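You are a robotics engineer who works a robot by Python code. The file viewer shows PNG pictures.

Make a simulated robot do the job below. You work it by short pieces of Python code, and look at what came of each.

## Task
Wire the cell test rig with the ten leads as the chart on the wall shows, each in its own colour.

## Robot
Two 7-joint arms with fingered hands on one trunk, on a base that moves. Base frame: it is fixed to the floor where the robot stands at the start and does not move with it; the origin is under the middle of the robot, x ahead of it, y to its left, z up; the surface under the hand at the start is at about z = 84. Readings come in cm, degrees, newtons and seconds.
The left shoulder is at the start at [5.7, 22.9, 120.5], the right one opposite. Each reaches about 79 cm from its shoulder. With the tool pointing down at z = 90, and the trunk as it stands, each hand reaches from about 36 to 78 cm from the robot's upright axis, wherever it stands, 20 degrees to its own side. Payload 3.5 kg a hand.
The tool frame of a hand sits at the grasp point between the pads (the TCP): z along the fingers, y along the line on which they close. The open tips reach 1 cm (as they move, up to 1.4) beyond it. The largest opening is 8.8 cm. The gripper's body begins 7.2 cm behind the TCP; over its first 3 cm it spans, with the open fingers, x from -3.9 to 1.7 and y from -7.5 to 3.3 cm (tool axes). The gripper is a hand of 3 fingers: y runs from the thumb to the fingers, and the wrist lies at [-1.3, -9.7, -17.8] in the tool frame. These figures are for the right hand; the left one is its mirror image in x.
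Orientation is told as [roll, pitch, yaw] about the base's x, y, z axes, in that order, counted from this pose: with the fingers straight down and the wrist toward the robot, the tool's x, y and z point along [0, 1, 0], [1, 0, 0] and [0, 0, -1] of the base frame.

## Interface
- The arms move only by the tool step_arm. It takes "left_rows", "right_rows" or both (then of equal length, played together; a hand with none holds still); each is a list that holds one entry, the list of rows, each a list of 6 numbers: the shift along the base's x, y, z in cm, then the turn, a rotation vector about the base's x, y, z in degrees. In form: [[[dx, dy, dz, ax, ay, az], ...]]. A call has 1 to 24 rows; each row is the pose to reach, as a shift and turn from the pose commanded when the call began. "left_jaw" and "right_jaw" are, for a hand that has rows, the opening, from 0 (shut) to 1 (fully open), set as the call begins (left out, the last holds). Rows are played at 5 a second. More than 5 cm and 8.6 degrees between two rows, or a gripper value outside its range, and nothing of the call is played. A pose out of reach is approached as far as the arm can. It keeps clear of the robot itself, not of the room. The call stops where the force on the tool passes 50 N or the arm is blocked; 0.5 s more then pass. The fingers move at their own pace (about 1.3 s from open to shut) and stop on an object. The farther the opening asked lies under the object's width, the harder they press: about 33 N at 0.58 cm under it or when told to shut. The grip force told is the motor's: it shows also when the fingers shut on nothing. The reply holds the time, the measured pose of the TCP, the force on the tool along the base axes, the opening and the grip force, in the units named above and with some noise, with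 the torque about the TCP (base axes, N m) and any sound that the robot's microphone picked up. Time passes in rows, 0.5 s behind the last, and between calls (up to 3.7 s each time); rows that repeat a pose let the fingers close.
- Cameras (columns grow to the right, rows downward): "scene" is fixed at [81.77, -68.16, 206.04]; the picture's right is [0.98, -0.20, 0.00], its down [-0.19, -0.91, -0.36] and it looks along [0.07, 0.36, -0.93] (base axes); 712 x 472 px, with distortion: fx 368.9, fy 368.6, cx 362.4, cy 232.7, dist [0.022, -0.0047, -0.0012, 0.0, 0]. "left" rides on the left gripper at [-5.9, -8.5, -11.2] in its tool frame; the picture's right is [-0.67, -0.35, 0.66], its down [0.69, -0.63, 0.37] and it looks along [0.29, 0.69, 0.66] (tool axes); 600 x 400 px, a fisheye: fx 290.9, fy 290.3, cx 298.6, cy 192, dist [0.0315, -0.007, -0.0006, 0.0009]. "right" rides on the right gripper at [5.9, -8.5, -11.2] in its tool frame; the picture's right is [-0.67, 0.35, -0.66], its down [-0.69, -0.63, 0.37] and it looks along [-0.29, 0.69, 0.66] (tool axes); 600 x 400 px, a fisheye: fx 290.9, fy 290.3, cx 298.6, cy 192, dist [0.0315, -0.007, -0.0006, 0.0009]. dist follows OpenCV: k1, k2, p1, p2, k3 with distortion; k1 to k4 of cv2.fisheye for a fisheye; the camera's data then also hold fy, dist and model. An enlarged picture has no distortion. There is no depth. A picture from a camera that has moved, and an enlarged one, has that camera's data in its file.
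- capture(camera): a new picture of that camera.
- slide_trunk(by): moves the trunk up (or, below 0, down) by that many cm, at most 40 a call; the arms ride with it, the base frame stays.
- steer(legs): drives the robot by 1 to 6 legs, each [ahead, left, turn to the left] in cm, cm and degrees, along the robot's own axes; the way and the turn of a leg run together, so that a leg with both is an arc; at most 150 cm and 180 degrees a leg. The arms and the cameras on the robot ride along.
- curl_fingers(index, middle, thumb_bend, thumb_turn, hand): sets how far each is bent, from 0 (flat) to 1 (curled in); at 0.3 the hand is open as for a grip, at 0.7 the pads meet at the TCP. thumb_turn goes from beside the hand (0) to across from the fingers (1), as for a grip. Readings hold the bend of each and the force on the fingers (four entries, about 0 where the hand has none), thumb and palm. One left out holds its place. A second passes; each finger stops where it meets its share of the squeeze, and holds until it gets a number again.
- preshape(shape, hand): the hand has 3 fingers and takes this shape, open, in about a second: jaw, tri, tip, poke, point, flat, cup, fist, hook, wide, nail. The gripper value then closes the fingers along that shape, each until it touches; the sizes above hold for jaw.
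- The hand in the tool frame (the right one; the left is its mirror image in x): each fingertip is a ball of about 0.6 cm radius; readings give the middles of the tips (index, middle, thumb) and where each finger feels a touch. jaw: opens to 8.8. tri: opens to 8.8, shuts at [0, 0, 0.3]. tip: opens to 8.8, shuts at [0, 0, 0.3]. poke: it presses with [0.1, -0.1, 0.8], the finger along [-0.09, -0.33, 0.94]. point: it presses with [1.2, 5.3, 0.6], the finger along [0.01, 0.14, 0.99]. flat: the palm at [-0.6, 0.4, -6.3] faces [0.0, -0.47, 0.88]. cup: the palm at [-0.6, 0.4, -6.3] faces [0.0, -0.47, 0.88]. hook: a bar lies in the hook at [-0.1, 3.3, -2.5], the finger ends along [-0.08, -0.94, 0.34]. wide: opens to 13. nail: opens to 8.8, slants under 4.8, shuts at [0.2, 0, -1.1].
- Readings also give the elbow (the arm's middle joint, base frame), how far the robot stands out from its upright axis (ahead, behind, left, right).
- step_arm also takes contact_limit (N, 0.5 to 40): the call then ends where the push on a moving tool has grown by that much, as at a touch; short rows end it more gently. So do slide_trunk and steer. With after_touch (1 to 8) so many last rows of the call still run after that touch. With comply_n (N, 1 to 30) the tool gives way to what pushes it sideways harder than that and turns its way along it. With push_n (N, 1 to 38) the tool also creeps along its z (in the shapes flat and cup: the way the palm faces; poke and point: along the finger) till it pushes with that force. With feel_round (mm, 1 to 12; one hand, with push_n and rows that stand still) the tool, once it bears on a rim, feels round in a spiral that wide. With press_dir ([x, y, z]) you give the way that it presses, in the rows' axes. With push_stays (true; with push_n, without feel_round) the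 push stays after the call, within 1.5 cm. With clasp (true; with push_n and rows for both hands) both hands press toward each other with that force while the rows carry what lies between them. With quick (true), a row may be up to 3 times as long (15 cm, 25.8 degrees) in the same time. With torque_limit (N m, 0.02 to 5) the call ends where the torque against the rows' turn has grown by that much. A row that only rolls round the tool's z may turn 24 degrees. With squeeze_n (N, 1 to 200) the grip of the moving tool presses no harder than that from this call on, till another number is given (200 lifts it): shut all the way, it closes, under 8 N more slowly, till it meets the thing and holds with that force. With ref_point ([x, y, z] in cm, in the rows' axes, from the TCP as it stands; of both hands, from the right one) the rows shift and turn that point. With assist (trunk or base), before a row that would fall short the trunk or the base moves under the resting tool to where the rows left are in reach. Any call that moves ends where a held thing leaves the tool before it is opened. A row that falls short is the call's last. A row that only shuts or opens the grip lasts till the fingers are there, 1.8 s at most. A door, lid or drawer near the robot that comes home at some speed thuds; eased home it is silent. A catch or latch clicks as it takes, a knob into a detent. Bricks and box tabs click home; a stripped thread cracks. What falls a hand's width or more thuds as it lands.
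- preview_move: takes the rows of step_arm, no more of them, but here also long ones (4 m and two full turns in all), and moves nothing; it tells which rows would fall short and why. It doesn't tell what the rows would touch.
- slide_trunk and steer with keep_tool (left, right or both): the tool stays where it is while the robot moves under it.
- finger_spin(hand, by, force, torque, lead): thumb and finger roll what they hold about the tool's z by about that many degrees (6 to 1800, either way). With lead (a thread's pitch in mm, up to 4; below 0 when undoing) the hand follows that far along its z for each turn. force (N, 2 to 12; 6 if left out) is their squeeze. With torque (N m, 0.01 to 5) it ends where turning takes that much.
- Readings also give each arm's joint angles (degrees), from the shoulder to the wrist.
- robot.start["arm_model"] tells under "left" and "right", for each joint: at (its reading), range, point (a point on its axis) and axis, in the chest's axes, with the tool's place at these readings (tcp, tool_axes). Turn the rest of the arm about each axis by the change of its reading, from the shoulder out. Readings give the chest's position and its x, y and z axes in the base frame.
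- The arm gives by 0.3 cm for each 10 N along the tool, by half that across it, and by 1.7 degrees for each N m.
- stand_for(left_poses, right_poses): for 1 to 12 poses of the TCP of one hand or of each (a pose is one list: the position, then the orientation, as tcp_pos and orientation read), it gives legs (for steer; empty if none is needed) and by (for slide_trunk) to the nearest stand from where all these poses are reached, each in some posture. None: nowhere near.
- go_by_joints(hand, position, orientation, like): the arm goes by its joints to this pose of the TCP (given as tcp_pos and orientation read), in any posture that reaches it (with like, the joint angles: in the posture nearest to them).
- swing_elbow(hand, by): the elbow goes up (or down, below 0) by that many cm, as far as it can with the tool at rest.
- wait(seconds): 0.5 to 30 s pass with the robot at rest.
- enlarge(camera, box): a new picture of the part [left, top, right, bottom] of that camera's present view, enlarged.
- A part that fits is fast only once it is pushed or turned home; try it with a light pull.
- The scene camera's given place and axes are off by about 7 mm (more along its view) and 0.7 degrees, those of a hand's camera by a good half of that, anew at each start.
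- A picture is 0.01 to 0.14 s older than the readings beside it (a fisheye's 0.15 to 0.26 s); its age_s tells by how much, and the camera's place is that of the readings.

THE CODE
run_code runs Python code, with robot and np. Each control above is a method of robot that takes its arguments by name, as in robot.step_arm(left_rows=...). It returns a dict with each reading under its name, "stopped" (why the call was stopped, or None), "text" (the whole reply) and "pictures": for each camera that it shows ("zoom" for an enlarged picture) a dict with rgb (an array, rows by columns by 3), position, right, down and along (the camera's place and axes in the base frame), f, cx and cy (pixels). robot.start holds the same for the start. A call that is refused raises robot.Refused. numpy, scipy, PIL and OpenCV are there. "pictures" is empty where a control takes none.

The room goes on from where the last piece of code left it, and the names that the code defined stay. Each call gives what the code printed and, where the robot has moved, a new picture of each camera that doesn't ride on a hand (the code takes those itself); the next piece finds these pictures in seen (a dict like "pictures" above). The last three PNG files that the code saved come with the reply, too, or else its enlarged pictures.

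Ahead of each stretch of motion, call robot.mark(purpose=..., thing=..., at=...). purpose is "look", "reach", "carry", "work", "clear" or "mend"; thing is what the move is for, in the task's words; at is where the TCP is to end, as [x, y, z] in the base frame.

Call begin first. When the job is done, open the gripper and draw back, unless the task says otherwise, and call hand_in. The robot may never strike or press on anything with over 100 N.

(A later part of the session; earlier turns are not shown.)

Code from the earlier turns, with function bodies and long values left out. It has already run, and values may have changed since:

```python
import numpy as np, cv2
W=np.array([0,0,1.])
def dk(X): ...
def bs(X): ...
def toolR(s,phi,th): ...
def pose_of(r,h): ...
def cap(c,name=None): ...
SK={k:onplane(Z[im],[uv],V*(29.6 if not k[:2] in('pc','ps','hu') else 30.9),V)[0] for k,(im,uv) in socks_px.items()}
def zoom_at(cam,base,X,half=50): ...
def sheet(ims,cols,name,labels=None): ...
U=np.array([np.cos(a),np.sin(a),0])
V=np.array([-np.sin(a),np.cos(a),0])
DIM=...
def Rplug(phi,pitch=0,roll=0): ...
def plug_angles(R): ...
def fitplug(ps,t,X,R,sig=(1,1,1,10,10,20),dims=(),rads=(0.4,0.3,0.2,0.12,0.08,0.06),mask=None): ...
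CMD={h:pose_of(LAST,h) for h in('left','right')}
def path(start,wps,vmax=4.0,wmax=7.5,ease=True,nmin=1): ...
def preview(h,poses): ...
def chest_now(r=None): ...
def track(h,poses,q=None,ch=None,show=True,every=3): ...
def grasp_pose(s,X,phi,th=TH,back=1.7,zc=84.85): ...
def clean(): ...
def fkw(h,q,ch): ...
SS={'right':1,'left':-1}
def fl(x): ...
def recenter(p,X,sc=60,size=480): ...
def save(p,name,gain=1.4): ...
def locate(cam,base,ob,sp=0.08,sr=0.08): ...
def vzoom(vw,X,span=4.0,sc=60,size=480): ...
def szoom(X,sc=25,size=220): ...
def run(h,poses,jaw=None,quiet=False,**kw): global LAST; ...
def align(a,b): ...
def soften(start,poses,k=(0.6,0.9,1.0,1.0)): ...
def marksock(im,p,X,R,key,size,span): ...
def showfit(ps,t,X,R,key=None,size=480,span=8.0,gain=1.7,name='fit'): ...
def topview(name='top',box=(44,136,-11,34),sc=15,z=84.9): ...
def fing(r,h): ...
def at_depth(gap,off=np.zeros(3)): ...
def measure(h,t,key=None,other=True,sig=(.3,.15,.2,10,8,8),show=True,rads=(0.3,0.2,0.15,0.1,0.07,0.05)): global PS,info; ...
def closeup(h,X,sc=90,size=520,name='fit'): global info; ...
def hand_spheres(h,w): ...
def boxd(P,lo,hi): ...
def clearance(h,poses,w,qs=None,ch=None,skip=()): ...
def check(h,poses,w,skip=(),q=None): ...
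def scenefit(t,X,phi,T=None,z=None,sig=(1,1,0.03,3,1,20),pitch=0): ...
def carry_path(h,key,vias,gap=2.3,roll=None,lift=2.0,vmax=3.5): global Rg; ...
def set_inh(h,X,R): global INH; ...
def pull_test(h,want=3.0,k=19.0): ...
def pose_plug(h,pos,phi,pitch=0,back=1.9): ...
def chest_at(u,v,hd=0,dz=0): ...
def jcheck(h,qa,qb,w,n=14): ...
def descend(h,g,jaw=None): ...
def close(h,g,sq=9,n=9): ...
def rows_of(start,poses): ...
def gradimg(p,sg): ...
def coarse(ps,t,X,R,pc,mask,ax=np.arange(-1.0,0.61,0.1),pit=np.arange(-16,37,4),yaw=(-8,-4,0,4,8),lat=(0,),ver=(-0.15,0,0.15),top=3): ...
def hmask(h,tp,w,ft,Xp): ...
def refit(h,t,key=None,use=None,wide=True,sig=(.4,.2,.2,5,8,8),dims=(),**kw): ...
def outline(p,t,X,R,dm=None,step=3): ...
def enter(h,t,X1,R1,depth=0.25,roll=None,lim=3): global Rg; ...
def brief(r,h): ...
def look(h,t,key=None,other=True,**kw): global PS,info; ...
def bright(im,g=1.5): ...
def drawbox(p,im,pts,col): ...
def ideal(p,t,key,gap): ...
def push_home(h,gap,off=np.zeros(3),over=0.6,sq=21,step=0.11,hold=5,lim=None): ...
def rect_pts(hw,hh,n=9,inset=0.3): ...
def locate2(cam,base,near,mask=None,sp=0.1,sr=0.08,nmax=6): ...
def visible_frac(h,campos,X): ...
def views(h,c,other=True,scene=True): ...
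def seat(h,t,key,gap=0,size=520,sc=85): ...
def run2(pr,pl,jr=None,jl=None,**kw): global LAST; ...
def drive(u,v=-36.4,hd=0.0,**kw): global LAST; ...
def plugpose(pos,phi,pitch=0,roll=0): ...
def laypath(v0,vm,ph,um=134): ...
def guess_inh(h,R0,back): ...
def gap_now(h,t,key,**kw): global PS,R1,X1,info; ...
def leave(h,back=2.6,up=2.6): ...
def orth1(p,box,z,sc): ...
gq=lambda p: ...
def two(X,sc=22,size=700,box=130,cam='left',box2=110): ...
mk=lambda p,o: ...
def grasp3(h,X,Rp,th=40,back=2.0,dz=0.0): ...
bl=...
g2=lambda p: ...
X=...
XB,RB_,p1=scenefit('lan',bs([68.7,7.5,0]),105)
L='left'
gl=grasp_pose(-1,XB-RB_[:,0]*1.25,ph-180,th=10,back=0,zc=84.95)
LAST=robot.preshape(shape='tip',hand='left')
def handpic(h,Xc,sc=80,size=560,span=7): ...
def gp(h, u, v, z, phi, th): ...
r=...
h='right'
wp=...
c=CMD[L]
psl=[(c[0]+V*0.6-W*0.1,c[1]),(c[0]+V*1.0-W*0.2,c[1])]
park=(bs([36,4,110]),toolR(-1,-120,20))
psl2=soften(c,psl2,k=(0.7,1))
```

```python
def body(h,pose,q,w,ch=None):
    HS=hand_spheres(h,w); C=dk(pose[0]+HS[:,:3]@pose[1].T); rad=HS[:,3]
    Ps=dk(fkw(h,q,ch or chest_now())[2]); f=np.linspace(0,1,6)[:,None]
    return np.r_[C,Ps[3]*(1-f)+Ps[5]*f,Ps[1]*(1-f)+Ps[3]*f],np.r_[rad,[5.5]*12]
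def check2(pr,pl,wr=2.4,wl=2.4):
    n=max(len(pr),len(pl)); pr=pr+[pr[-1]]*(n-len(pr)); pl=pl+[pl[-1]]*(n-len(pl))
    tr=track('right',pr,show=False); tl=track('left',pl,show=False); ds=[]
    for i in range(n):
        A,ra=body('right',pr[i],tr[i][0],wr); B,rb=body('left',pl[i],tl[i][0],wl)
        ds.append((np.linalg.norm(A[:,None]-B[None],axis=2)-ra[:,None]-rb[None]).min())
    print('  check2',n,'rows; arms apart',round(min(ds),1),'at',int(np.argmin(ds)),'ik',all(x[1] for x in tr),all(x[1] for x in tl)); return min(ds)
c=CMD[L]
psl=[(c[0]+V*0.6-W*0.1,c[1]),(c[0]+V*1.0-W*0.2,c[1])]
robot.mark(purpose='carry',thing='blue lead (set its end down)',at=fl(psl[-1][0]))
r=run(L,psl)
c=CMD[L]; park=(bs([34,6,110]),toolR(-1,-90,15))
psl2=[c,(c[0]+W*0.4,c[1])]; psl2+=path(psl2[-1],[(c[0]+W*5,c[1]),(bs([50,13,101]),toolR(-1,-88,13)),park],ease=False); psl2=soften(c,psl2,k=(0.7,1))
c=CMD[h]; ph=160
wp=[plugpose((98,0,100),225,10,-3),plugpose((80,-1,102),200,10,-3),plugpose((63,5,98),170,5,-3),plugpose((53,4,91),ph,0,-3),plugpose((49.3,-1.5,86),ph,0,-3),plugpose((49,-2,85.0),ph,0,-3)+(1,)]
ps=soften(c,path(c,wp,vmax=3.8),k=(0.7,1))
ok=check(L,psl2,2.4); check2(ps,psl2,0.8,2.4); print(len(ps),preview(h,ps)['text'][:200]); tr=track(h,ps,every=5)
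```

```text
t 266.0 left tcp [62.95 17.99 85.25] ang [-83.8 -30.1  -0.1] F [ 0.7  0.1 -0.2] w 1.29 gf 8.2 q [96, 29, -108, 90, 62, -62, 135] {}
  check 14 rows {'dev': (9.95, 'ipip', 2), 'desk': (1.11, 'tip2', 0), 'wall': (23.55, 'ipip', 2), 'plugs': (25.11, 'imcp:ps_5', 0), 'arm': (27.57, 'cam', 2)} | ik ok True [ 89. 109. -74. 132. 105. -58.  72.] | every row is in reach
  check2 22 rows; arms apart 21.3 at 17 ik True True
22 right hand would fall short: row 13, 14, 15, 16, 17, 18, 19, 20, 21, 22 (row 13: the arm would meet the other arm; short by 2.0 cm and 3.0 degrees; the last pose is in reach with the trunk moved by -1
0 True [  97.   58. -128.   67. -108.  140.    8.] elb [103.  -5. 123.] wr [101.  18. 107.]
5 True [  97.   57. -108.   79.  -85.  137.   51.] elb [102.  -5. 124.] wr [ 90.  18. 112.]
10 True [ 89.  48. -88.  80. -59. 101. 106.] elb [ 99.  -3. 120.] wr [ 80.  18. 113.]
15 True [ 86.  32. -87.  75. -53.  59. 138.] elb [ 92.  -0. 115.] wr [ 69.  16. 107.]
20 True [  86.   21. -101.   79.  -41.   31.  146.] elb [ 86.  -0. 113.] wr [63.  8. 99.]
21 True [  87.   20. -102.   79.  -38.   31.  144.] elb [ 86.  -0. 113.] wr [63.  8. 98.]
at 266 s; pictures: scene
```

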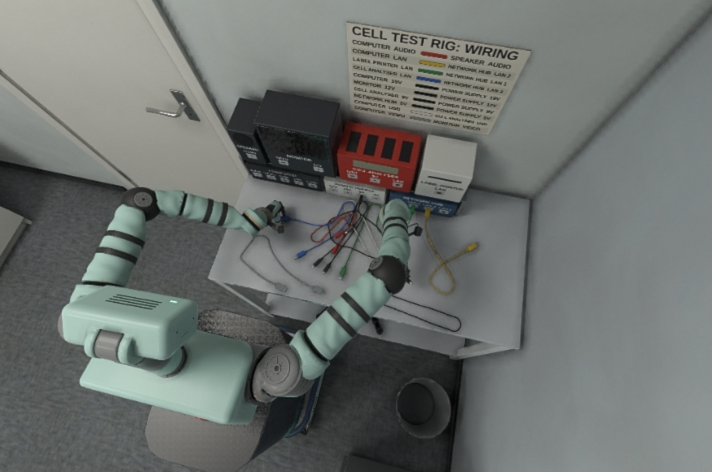

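```python
ph=165
wp=[plugpose((98,0,100),225,10,-3),plugpose((80,-1,102),200,10,-3),plugpose((63,5,98),172,5,-3),plugpose((53,4,91),ph,0,-3),plugpose((49.3,-1.5,86),ph,0,-3),plugpose((49,-2,85.1),ph,0,-3)+(1,)]
ps=soften(CMD[h],path(CMD[h],wp,vmax=3.8),k=(0.7,1)); print(len(ps))
robot.mark(purpose='carry',thing='black lead (its end off the blue leg)',at=fl(ps[-1][0]))
r=run2(ps,psl2,jl=2.5); fing(r,h)
T=topview('top',(42,100,-10,34),sc=21)
bl=cap('left'); X=bs([72,15,85]); save(recenter(zoom_at('left',bl,X,220),X,20,800),'left'); clean()
```

```text
22
t 271.5 right tcp [49.35  0.3  85.39] ang [163.7  -1.8   0.5] F [ 0.6 -0.6 -0.4] w 0.76 gf 9.1 q [75, 19, -84, 74, -69, 48, 150] {}
t 271.5 left tcp [ 33.82   5.94 110.02] ang [-90.2 -24.7  -0. ] F [ 0.3  0.3 -0.8] w 2.47 gf 0.1 q [120, 109, -107, 132, 103, -57, 71] {}
   tips [[0.1, 0.75, 0.31], [-0.71, -0.27, -4.91], [-0.01, -1.08, 0.22]] ff [8.4, 0.1, 0.0, 0.0, 8.7, 0.1] touch [[0.13, 0.56, 0.34], None, [0.02, -0.7, 0.22]] bend [0.67, 1.0, 0.65, 1.0]
Traceback (most recent call last):
  File "code143", line 7, in <module>
    bl=cap('left'); X=bs([72,15,85]); save(recenter(zoom_at('left',bl,X,220),X,20,800),'left'); clean()
                                                    ~~~~~~~^^^^^^^^^^^^^^^^^
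  File "code16", line 10, in zoom_at
    return zoom(cam,[x-hx,y-hy,x+hx,y+hy])
  File "code2", line 4, in zoom
    r=robot.enlarge(camera=cam,box=[int(b) for b in box])
Refused: -40 is not a number from 0 to 400
at 276 s; pictures: scene, top.png
```

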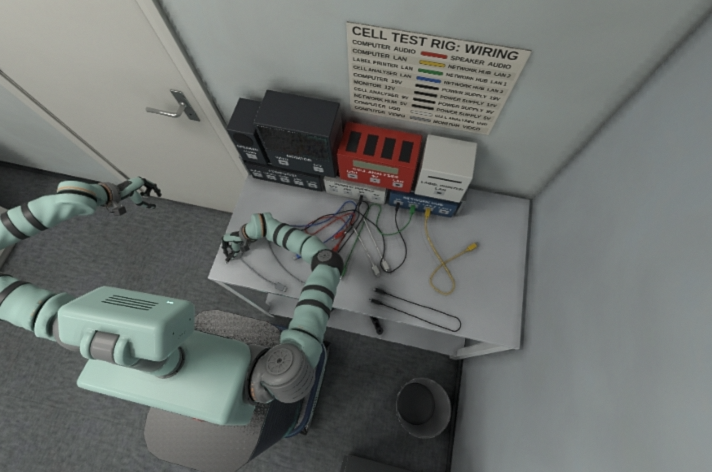

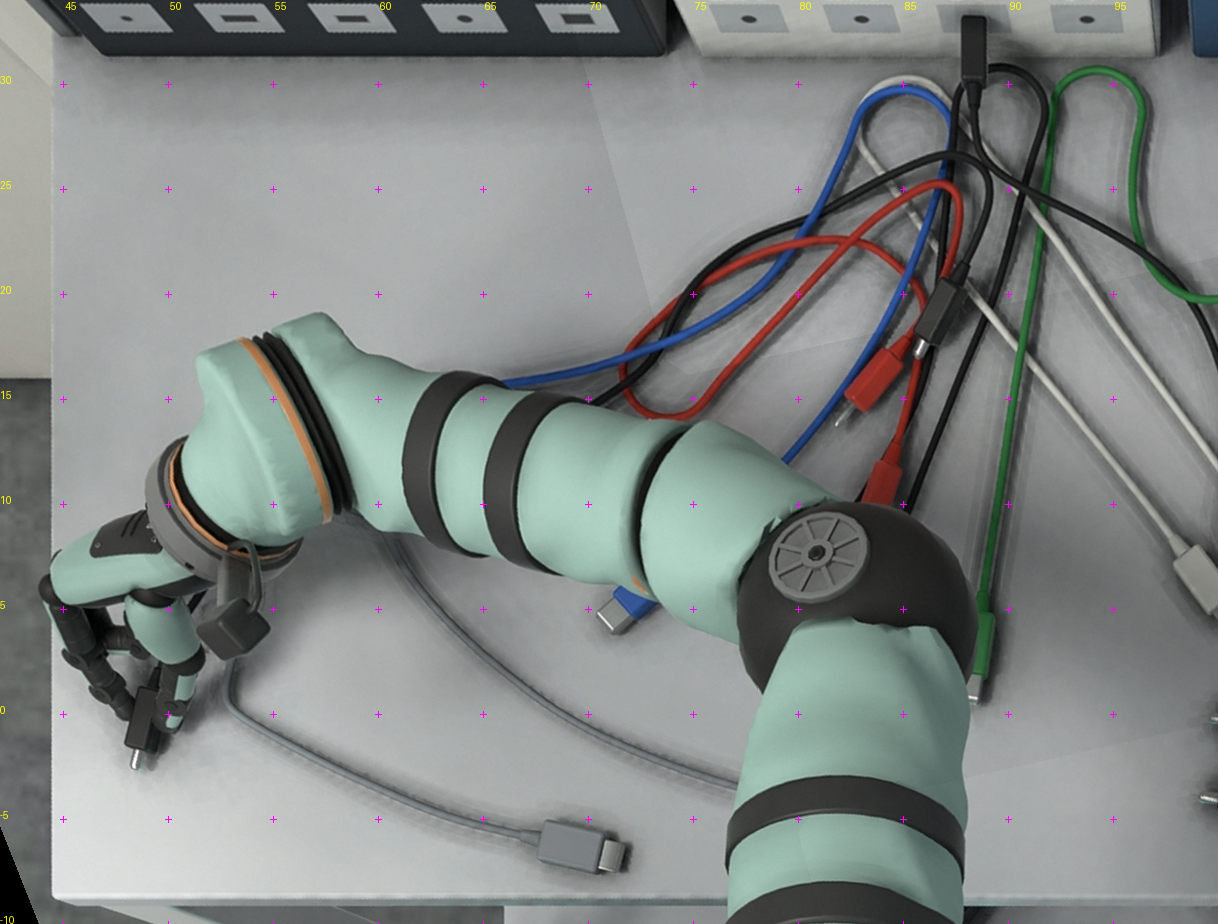

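```python
bl=cap('left'); X=bs([64,14,85]); a=gq(recenter(zoom_at('left',bl,X,150),X,26,760))
X=bs([80,21,85]); b=g2(szoom(X,45,760)); sheet([a,b],2,'fit'); clean()
```

```text
at 278 s; pictures: fit.png
```

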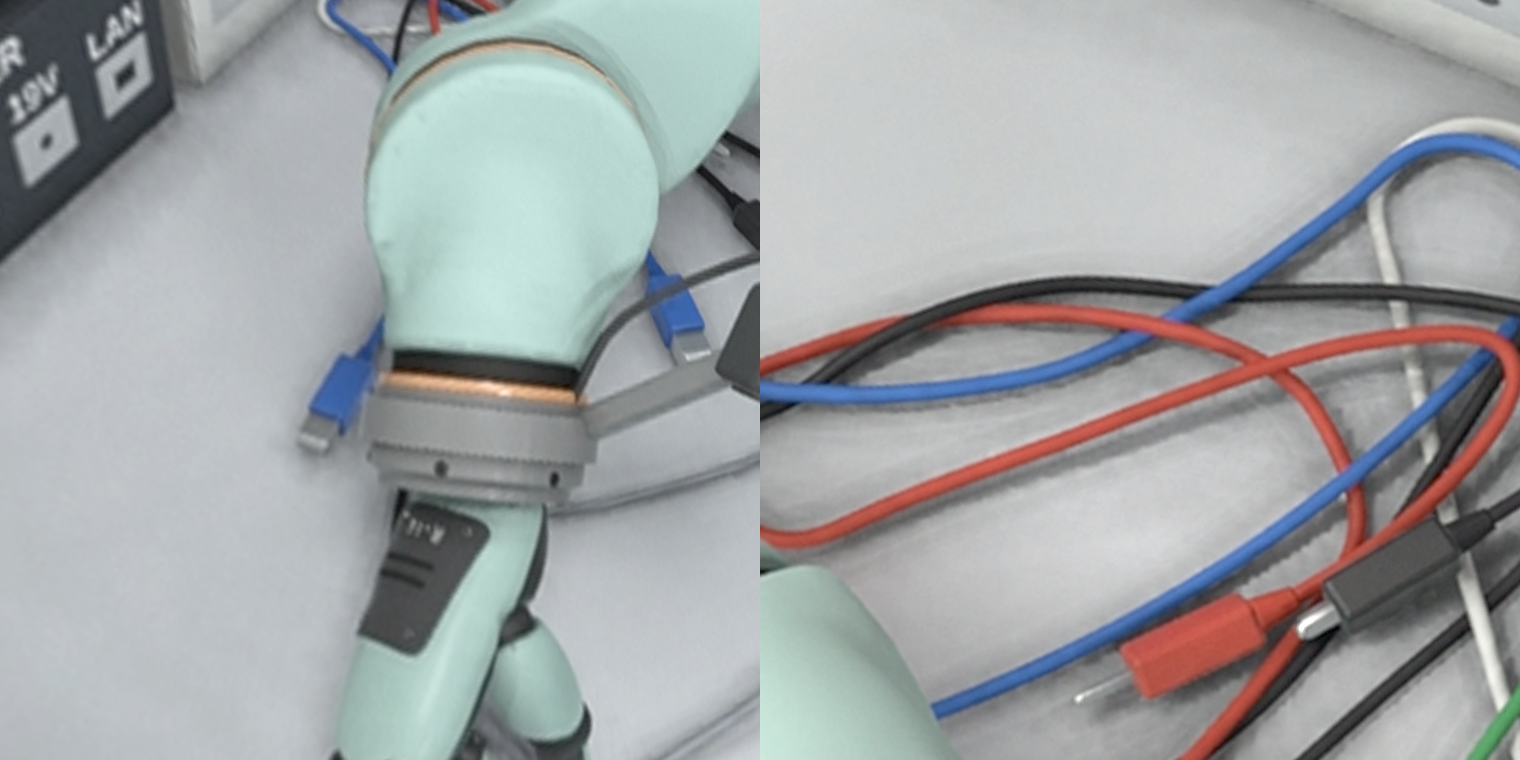

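```python
def let_go(h,rest,jaw,down=0.25,purpose='reach',thing='',at=None,hold=1):
    c=CMD[h]; d=(c[0]-W*down,c[1])
    if down: run(h,[d],quiet=True)
    ps=[d]*hold+[(d[0]+W*0.4,d[1])]; ps+=path(ps[-1],[(d[0]+W*4,d[1])]+rest,ease=False); ps=soften(d,ps,k=(0.7,1,1))
    if check(h,ps,jaw):
        robot.mark(purpose=purpose,thing=thing,at=fl(at if at is not None else ps[-1][0])); return run(h,ps,jaw=jaw)
r=let_go(h,[(bs([62,6,94]),toolR(1,165,20)),(bs([75.5,12.5,93]),toolR(1,152,12))],2.0,down=0.3,thing='red lead (upper plug)',at=bs([83.5,16,85.2]))
T=topview('top',(42,100,-10,34),sc=21)
X=bs([83.6,16.2,85.0]); b=cap(h); vw=locate(h,b,[])
q=vzoom(vw,X,span=10,sc=60,size=600); q1=szoom(X,60,600); bl=cap('left'); vl=locate2('left',bl,SK['ps_19']); print(vl['n'],vl['x']); q2=vzoom(vl,X,span=10,sc=60,size=600)
sheet([gq(q1),gq(q),gq(q2)],3,'fit'); clean()
```

```text
check 13 rows {'dev': (14.02, 'flange', 11), 'desk': (0.76, 'tip2', 0), 'wall': (27.62, 'flange', 11), 'plugs': (17.33, 'palm2:ps_5', 12), 'arm': (18.9, 'imcp', 3)} | ik ok True [  92.   61. -102.   96.  -59.   36.  139.] | every row is in reach
t 282.8 right tcp [75.41 12.69 93.08] ang [152.  -27.6  -0.1] F [-1.6  0.6  0.6] w 1.88 gf 0.1 q [82, 62, -86, 97, -76, 46, 146] {}
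206 [-0.08  0.01  0.02  0.   -0.03  0.07]
at 283 s; pictures: scene, top.png, fit.png
```

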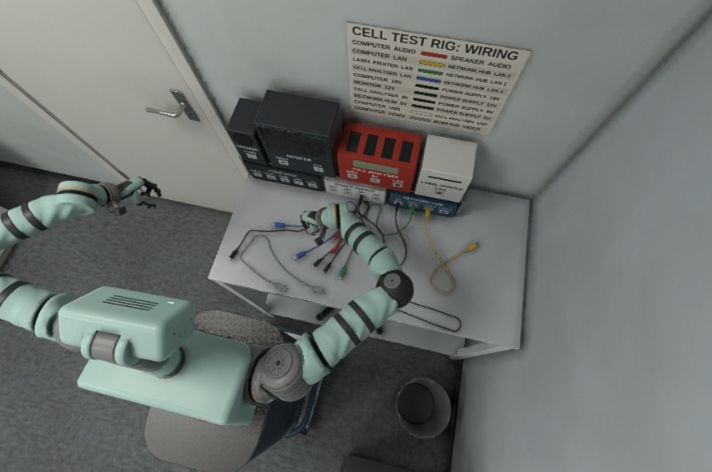

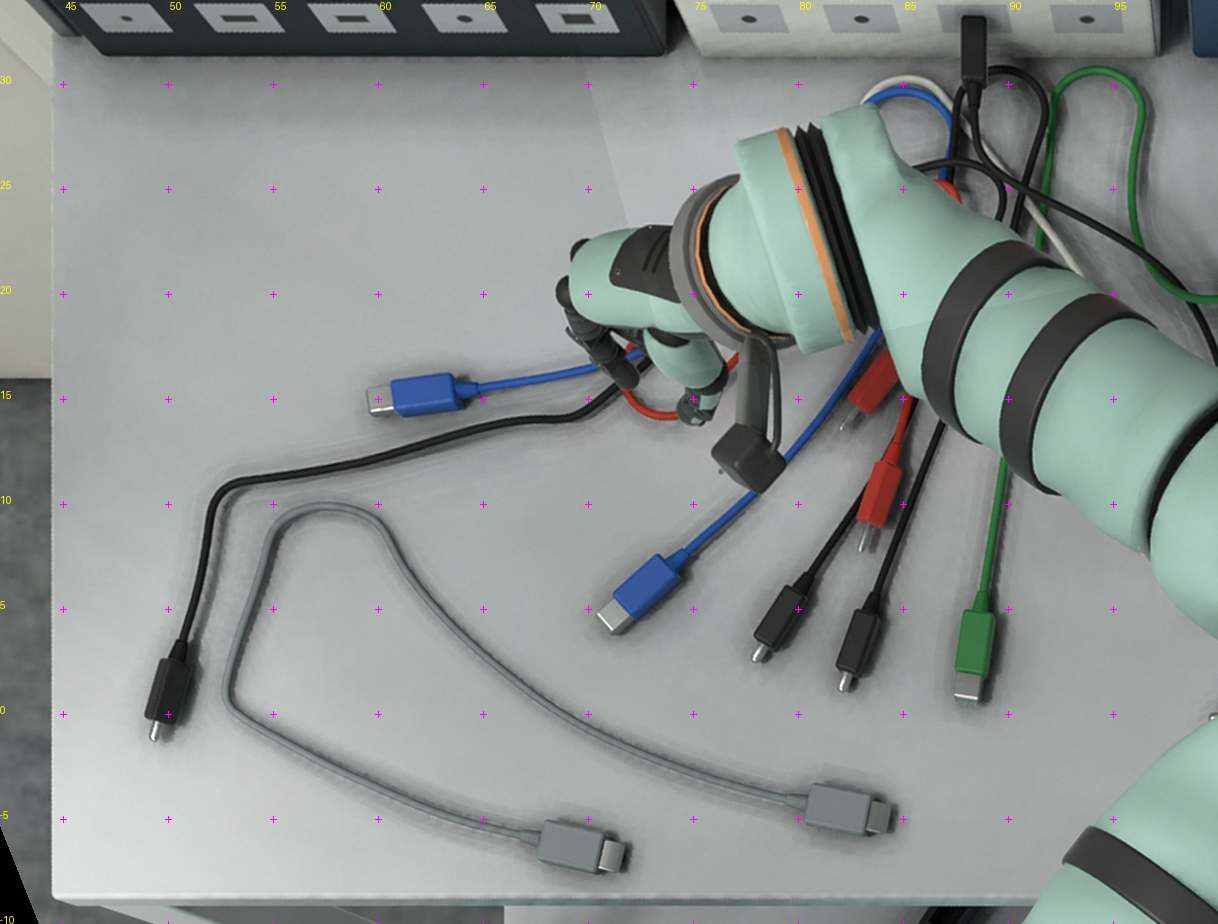

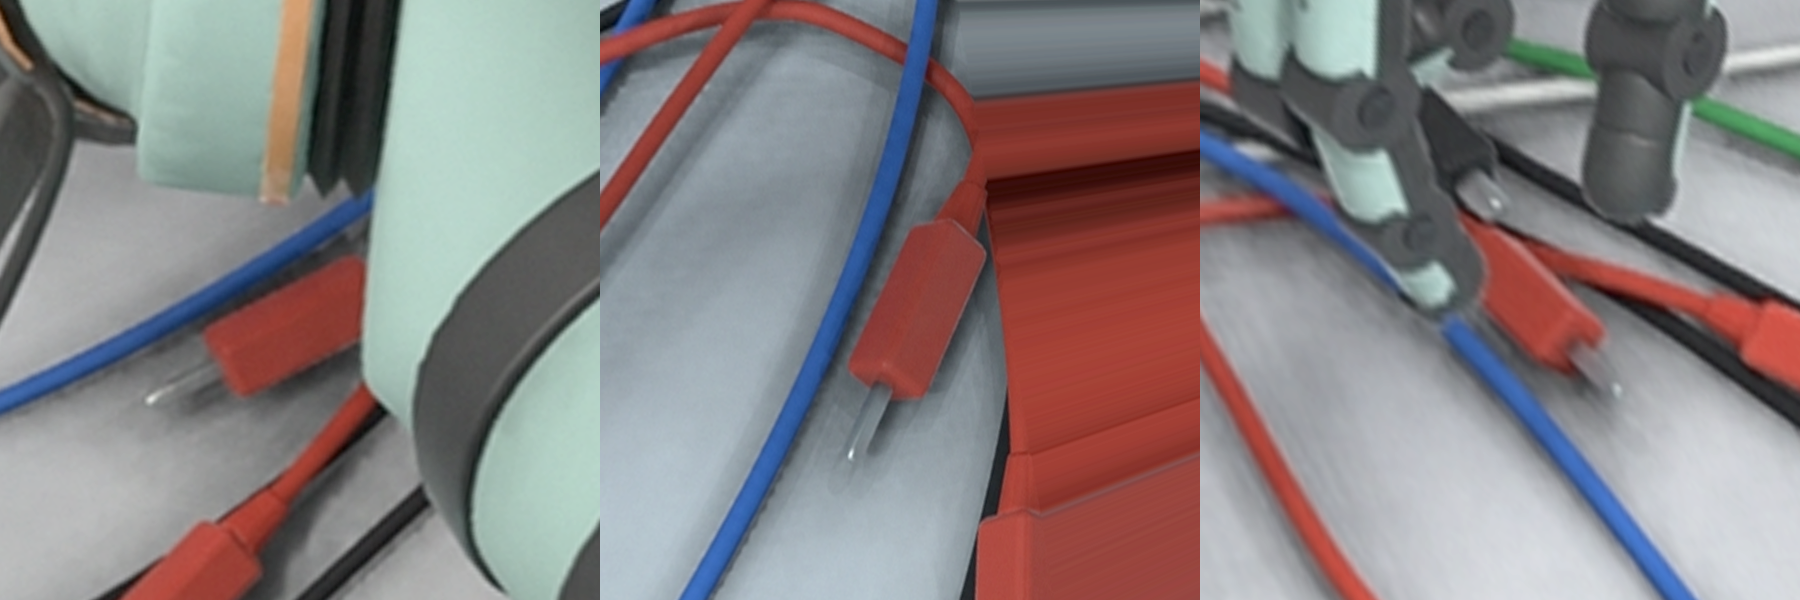

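```python
t='aud'; DIM['aud']=[2.98,1.09,1.06,1.35,0.35,0.35,1.0,0.38,0.25]
qs,qr,ql=dict(q1),dict(q),dict(q2)
def mk(p,o):
    if p is qs: return o[:,4]<355
    if p is ql: return (o[:,4]>290)
    return o[:,4]<380
best=[]
for ro in(-40,-25,25,40):
    Xf,Rf,dm,qq=fitplug([qs,qr,ql],t,bs([82.8,14.8,85.0]),Rplug(145,-10,ro),sig=(1,1,1,15,15,15),mask=mk)
    print(ro,dk(Xf),plug_angles(Rf).round(1),round(qq,2)); best.append((qq,Xf,Rf))
qq,X0,R0=max(best,key=lambda b:b[0]); showfit([qs,qr,ql],t,X0,R0,size=560)
# height of the blue leg beside it
box=(79,88,12,22); sheet([orth1(qs,box,84.8,60),orth1(qr,box,84.8,60),orth1(ql,box,84.8,60)],3,'weave')
```

```text
-40 [82.95 14.78 85.02] [142.3  -0.4 -40.8] 0.66
-25 [82.95 14.78 85.02] [142.3  -0.4 -40.6] 0.66
25 [82.97 14.79 84.99] [142.7  -0.9  21.5] 0.55
40 [82.95 14.78 85.02] [142.3  -0.5  47.5] 0.66
at 283 s; pictures: fit.png, weave.png
```

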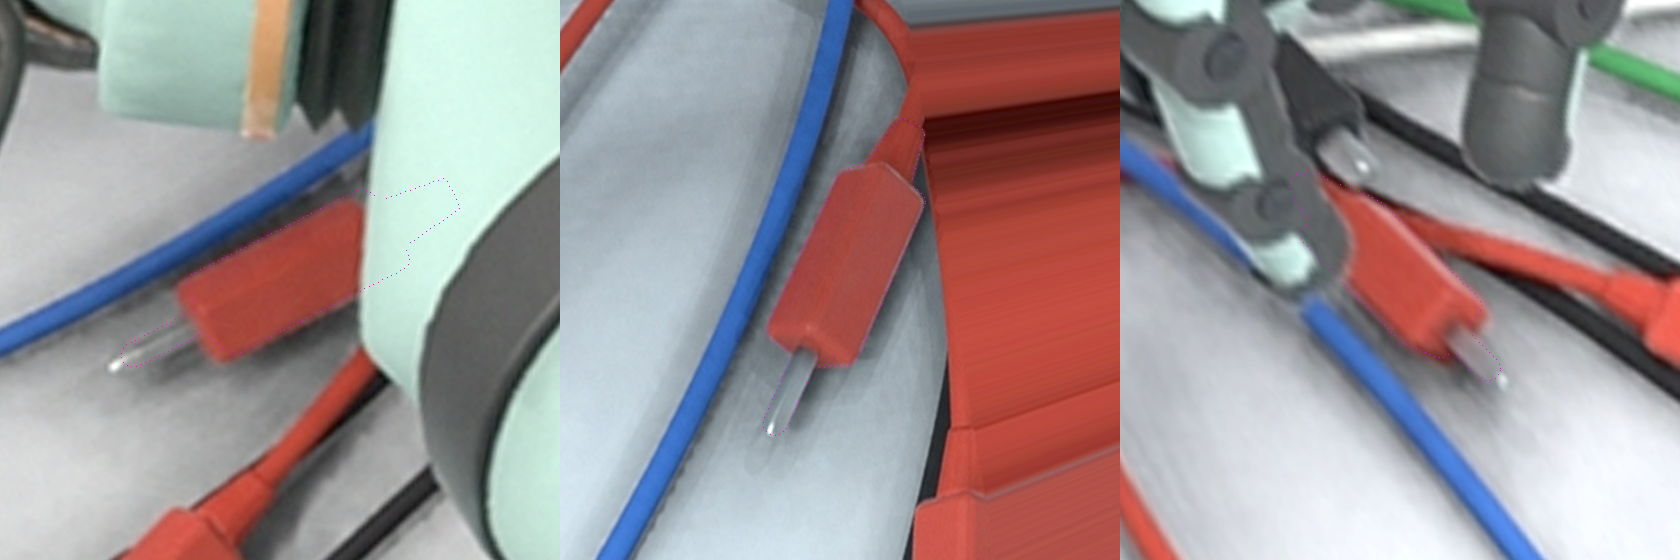

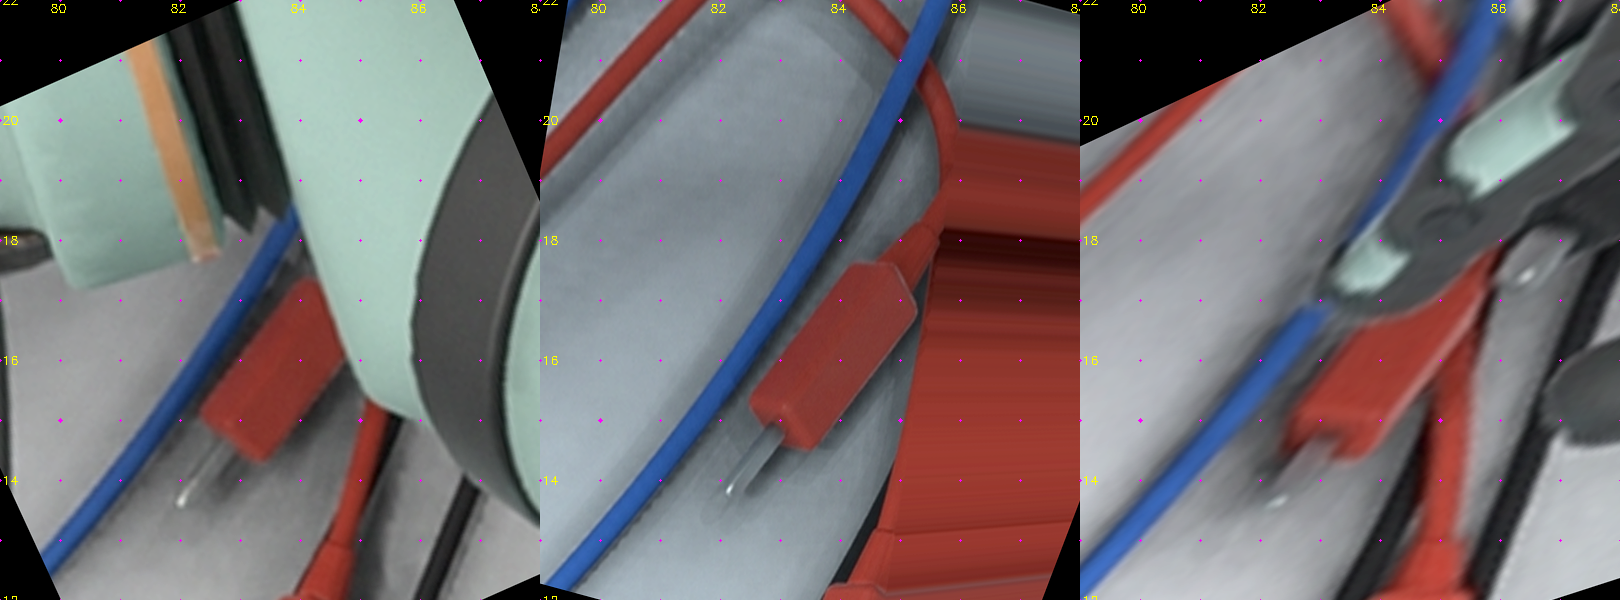

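```python
Rp=Rplug(143,0,-13); g=grasp3(h,X0,Rp,th=14,back=0.95,dz=0.13)
ps=path(CMD[h],[(g[0]+W*4.0-U*0.8,g[1]),(g[0]+W*1.8,g[1],1.5),(g[0]+W*0.4,g[1],1.5)],ease=False)+[(g[0]+W*0.1,g[1]),g,g]
print('bias',dk(pose_of(LAST,h)[0]-CMD[h][0]))
if check(h,ps,1.9):
    robot.mark(purpose='reach',thing='red lead (upper plug)',at=fl(g[0]))
    r=run(h,ps); fing(r,h); print('bias',dk(pose_of(LAST,h)[0]-CMD[h][0]))
    def hands2(h,Xc,sc=80,size=560):
        o='left' if h=='right' else 'right'
        b=cap(h); q=vzoom(locate(h,b,[]),Xc,span=7,sc=sc,size=size); bl=cap(o); q2=vzoom(locate(o,bl,[]),Xc,span=8,sc=sc,size=size)
        sheet([gq(q),gq(q2)],2,'fit'); clean()
    hands2(h,X0-Rp[:,0]*0.95)
```

```text
bias [-0.09  0.19  0.08]
  check 9 rows {'dev': (11.96, 'mmcp', 8), 'desk': (0.78, 'tip2', 7), 'wall': (25.56, 'mmcp', 8), 'plugs': (7.99, 'mmcp:ps_5', 8), 'arm': (44.77, 'imcp', 0)} | ik ok True [ 59.  64. -74.  83. -51.  38. 112.] | every row is in reach
t 285.0 right tcp [83.54 15.88 85.57] ang [136.7 -25.5 -14.4] F [-0.9 -0.2  2.7] w 1.73 gf 0.0 q [57, 64, -70, 84, -57, 39, 116] {}
   tips [[-0.07, 1.62, 0.46], [-0.72, -0.27, -4.03], [0.16, -1.54, 0.29]] ff [0.0, 0.0, 0.0, 0.0, 0.2, 0.0] touch None bend [0.6, 0.93, 0.62, 1.0]
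bias [-0.07  0.33  0.16]
at 285 s; pictures: scene, fit.png
```

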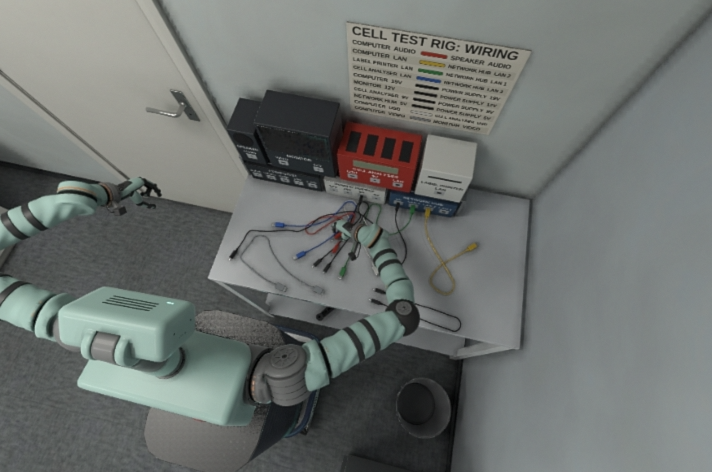

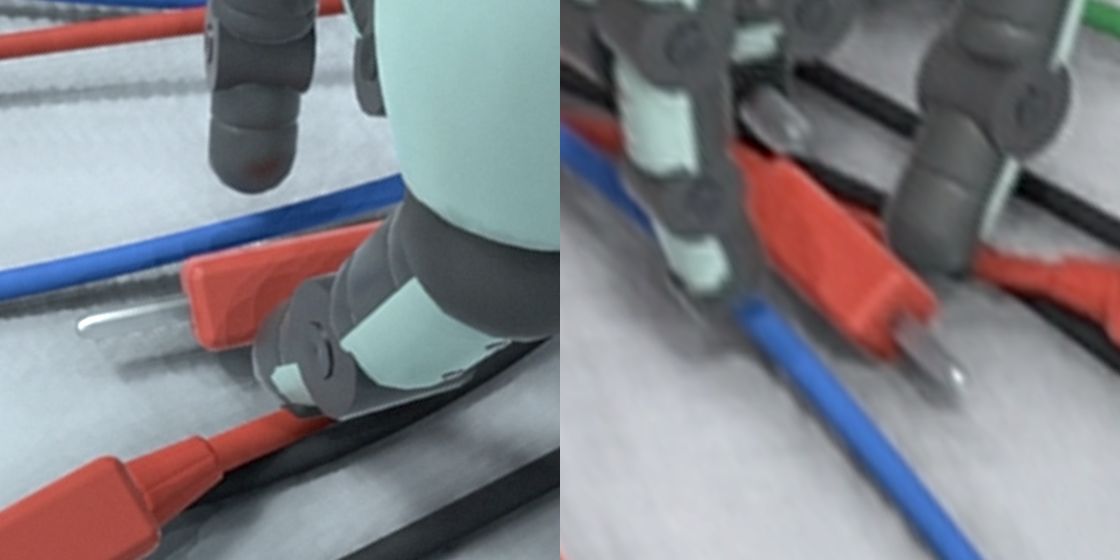

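```python
r=close(h,g,sq=6,n=8); hands2(h,X0-Rp[:,0]*0.95)
```

```text
t 287.5 right tcp [83.53 15.77 85.71] ang [136.7 -25.5 -14.5] F [ 0.5 -0.2  4.2] w 0.34 gf 4.9 q [57, 64, -70, 84, -57, 39, 116] {}
   tips [[0.09, 0.61, 0.33], [-0.69, -0.3, -4.58], [-0.06, -0.82, 0.18]] ff [5.0, 0.0, 0.1, 0.0, 5.0, 0.0] touch [[-0.04, 0.39, 0.59], None, [-0.08, -0.53, 0.54]] bend [0.69, 0.98, 0.68, 1.0]
at 288 s; pictures: scene, fit.png
```

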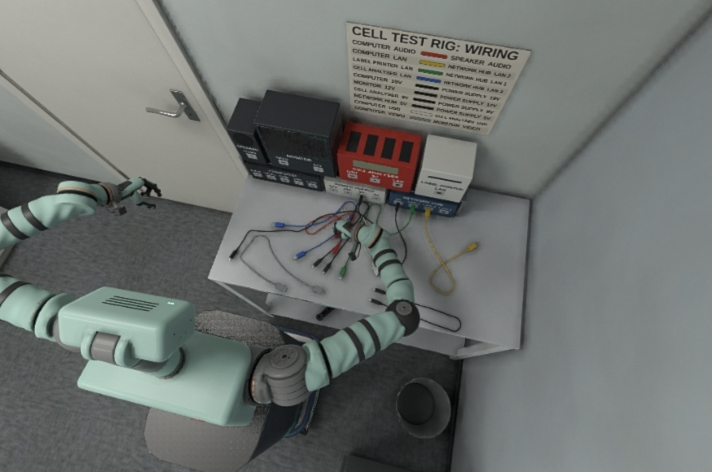

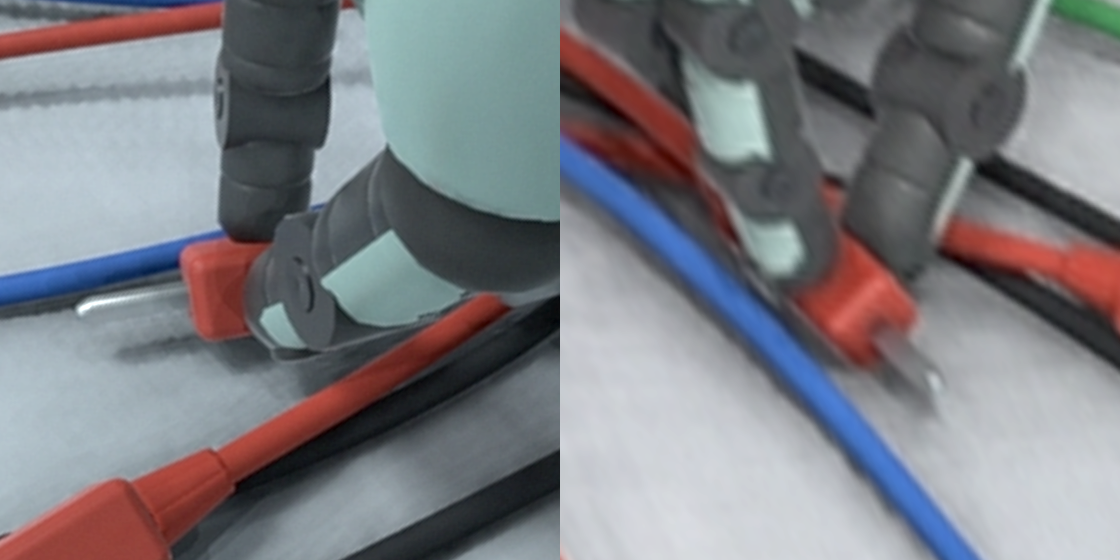

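```python
CMD[h]=(CMD[h][0]+bs([-0.09,0.24,0.1]),CMD[h][1])
g=grasp3(h,X0,Rp,th=14,back=0.7,dz=0.03); c=CMD[h]
robot.mark(purpose='mend',thing='red lead (upper plug), pinch lower',at=fl(g[0]))
r=run(h,[(c[0]+W*0.35,c[1])]*2+[(g[0]+W*0.7,g[1]),(g[0]+W*0.4,g[1]),(g[0]+W*0.15,g[1]),g,g,g],jaw=1.55); fing(r,h); print('bias',dk(pose_of(LAST,h)[0]-CMD[h][0]))
hands2(h,X0-Rp[:,0]*0.95)
```

```text
t 289.5 right tcp [83.52 15.4  85.44] ang [136.7 -25.5 -14.4] F [-1.5  0.7  4.5] w 1.57 gf 0.1 q [57, 64, -70, 85, -57, 38, 116] {}
   tips [[0.05, 1.23, 0.24], [-0.78, -0.36, -3.98], [0.12, -1.31, 0.23]] ff [0.0, 0.0, 0.0, 0.0, 0.1, 0.0] touch None bend [0.63, 0.93, 0.63, 1.0]
bias [0.06 0.04 0.13]
at 290 s; pictures: scene, fit.png
```

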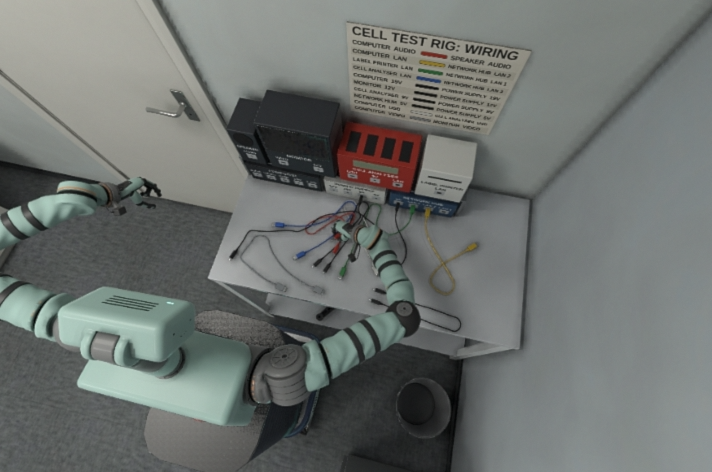

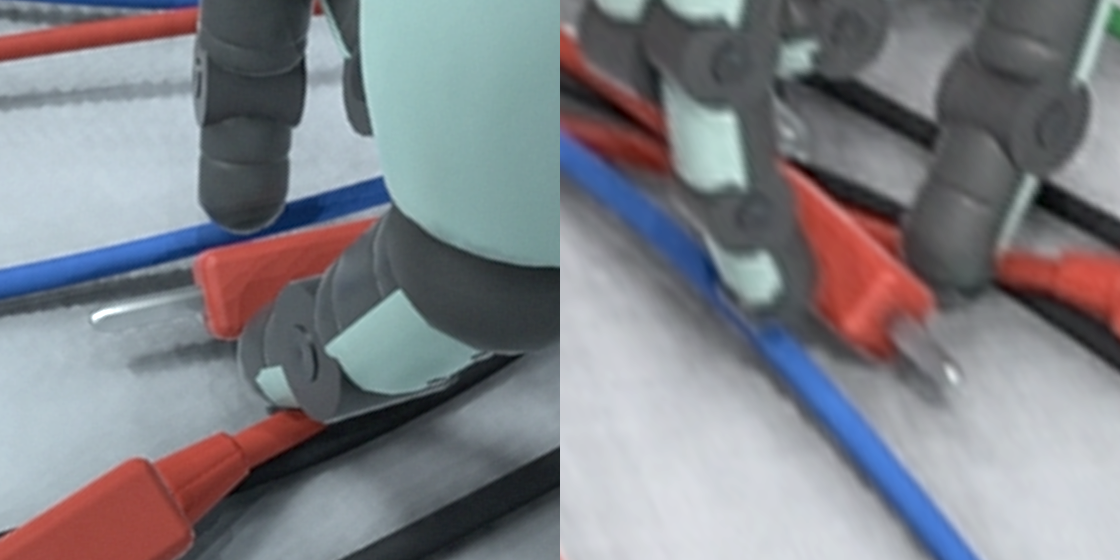

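```python
g=(g[0]-Rp[:,0]*0.3-Rp[:,1]*0.12-W*0.1,g[1])
r=close(h,g,sq=6,n=8); hands2(h,X0-Rp[:,0]*0.95)
```

```text
t 291.5 right tcp [83.6  15.62 85.45] ang [136.6 -25.4 -14.5] F [-0.4 -1.4  3.5] w 0.59 gf 5.7 q [57, 64, -70, 84, -57, 39, 115] {}
   tips [[0.11, 0.92, 0.29], [-0.79, -0.29, -4.64], [0.07, -0.87, 0.29]] ff [5.9, 0.0, 0.0, 0.0, 5.9, 0.0] touch [[-0.03, 0.76, 0.56], None, [-0.03, -0.57, 0.56]] bend [0.66, 0.98, 0.68, 1.0]
at 292 s; pictures: scene, fit.png
```

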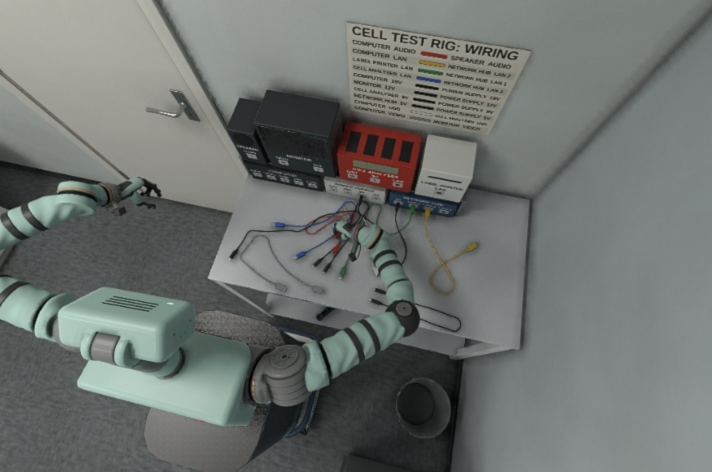

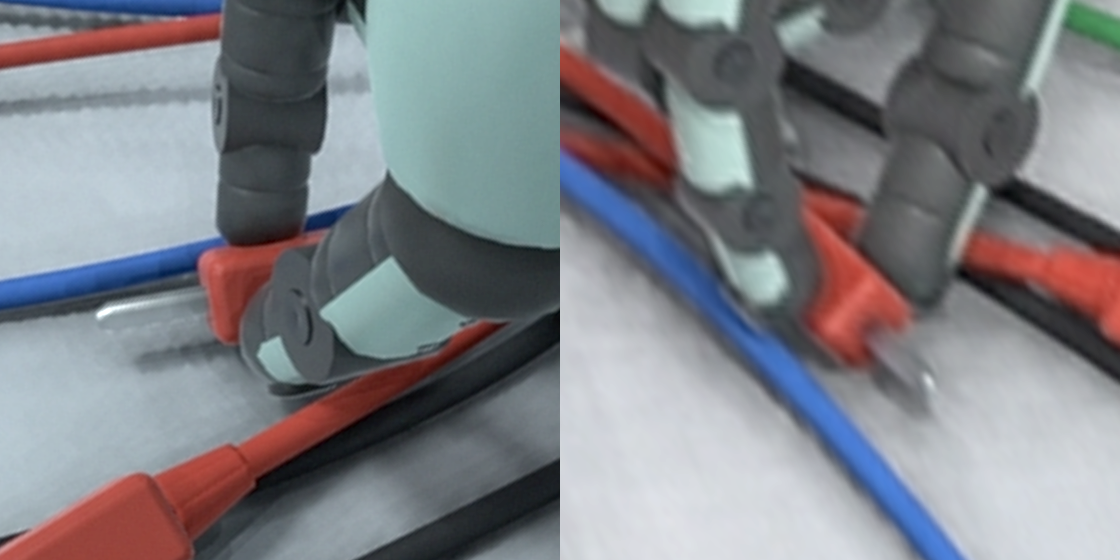

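```python
Rp=Rplug(141,0,-2); Xn=bs([82.88,14.95,84.87]); g=grasp3(h,Xn,Rp,th=14,back=0.9,dz=-0.02); c=CMD[h]
ps=[c]+path(c,[g],vmax=0.15,wmax=3.5,ease=False)+[g]
r=run(h,ps,jaw=1.3); fing(r,h)
r=close(h,g,sq=6,n=7); hands2(h,X0-Rp[:,0]*0.95)
```

```text
t 294.4 right tcp [83.58 15.73 85.06] ang [140.2 -25.9  -2.1] F [-0.1  0.7  0.7] w 1.46 gf 0.1 q [68, 63, -82, 84, -66, 40, 133] {}
   tips [[0.08, 1.2, 0.29], [-0.86, -0.35, -4.49], [0.14, -1.27, 0.28]] ff [0.1, 0.0, 0.0, 0.1, 0.1, 0.0] touch None bend [0.64, 0.98, 0.64, 1.0]
t 296.2 right tcp [83.54 15.74 85.1 ] ang [140.  -25.9  -2.3] F [-0.5  0.5  2. ] w 0.59 gf 6.1 q [68, 63, -82, 84, -66, 40, 133] {}
   tips [[-0.01, 0.97, 0.32], [-0.73, -0.36, -4.79], [0.01, -0.96, 0.37]] ff [5.6, 0.0, 0.0, 0.0, 5.6, 0.0] touch [[-0.02, 0.66, 0.32], None, [0.09, -0.54, 0.35]] bend [0.65, 0.99, 0.68, 1.0]
at 296 s; pictures: scene, fit.png
```

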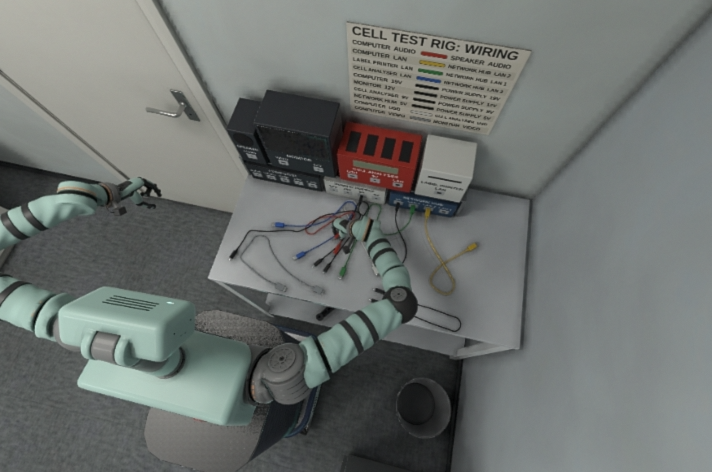

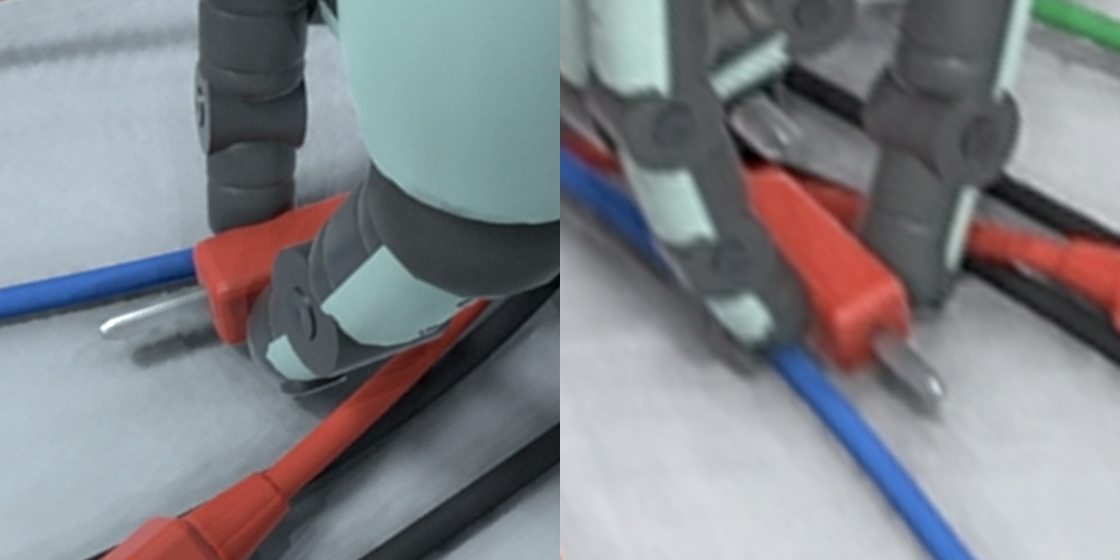

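```python
c=CMD[h]
wp=[(c[0]+W*1.5,c[1],1.5),gp(h,81,16.5,91,143,14),gp(h,73,13,101,155,18),gp(h,62,5,99,168,22),gp(h,57,1.5,90,172,22),gp(h,57.5,1,85.9,175,18)+(2,),gp(h,57.5,1,85.2,175,16)+(1,)]
ps=soften(c,path(c,wp,vmax=3.2,ease=False),k=(0.7,1))
if check(h,ps,0.7):
    robot.mark(purpose='carry',thing='red lead (its upper end off the blue leg)',at=fl(ps[-1][0]))
    r=run(h,ps); fing(r,h)
    T=topview('top',(42,100,-10,34),sc=21)
    save(cv2.resize(cap('left')['rgb'],None,fx=1.6,fy=1.6,interpolation=cv2.INTER_CUBIC),'left'); clean()
```

```text
check 20 rows {'dev': (10.36, 'mmcp', 3), 'desk': (1.38, 'tip2', 19), 'wall': (23.96, 'mmcp', 3), 'plugs': (7.73, 'mmcp:ps_5', 0), 'arm': (22.74, 'imcp', 13)} | ik ok True [  93.   31. -107.   94.  -57.   27.  140.] | every row is in reach
t 300.6 right tcp [57.58  1.08 85.37] ang [174.9 -23.9   0. ] F [0.3 0.4 0.1] w 0.59 gf 6.1 q [83, 33, -94, 95, -81, 39, 151] {}
   tips [[-0.01, 0.97, 0.32], [-0.74, -0.19, -4.9], [0.01, -0.96, 0.37]] ff [5.5, 0.0, 0.0, 0.1, 5.5, 0.0] touch [[0.07, 0.73, 0.28], None, [-0.1, -0.45, 0.35]] bend [0.65, 1.0, 0.68, 1.0]
at 301 s; pictures: scene, top.png, left.png
```

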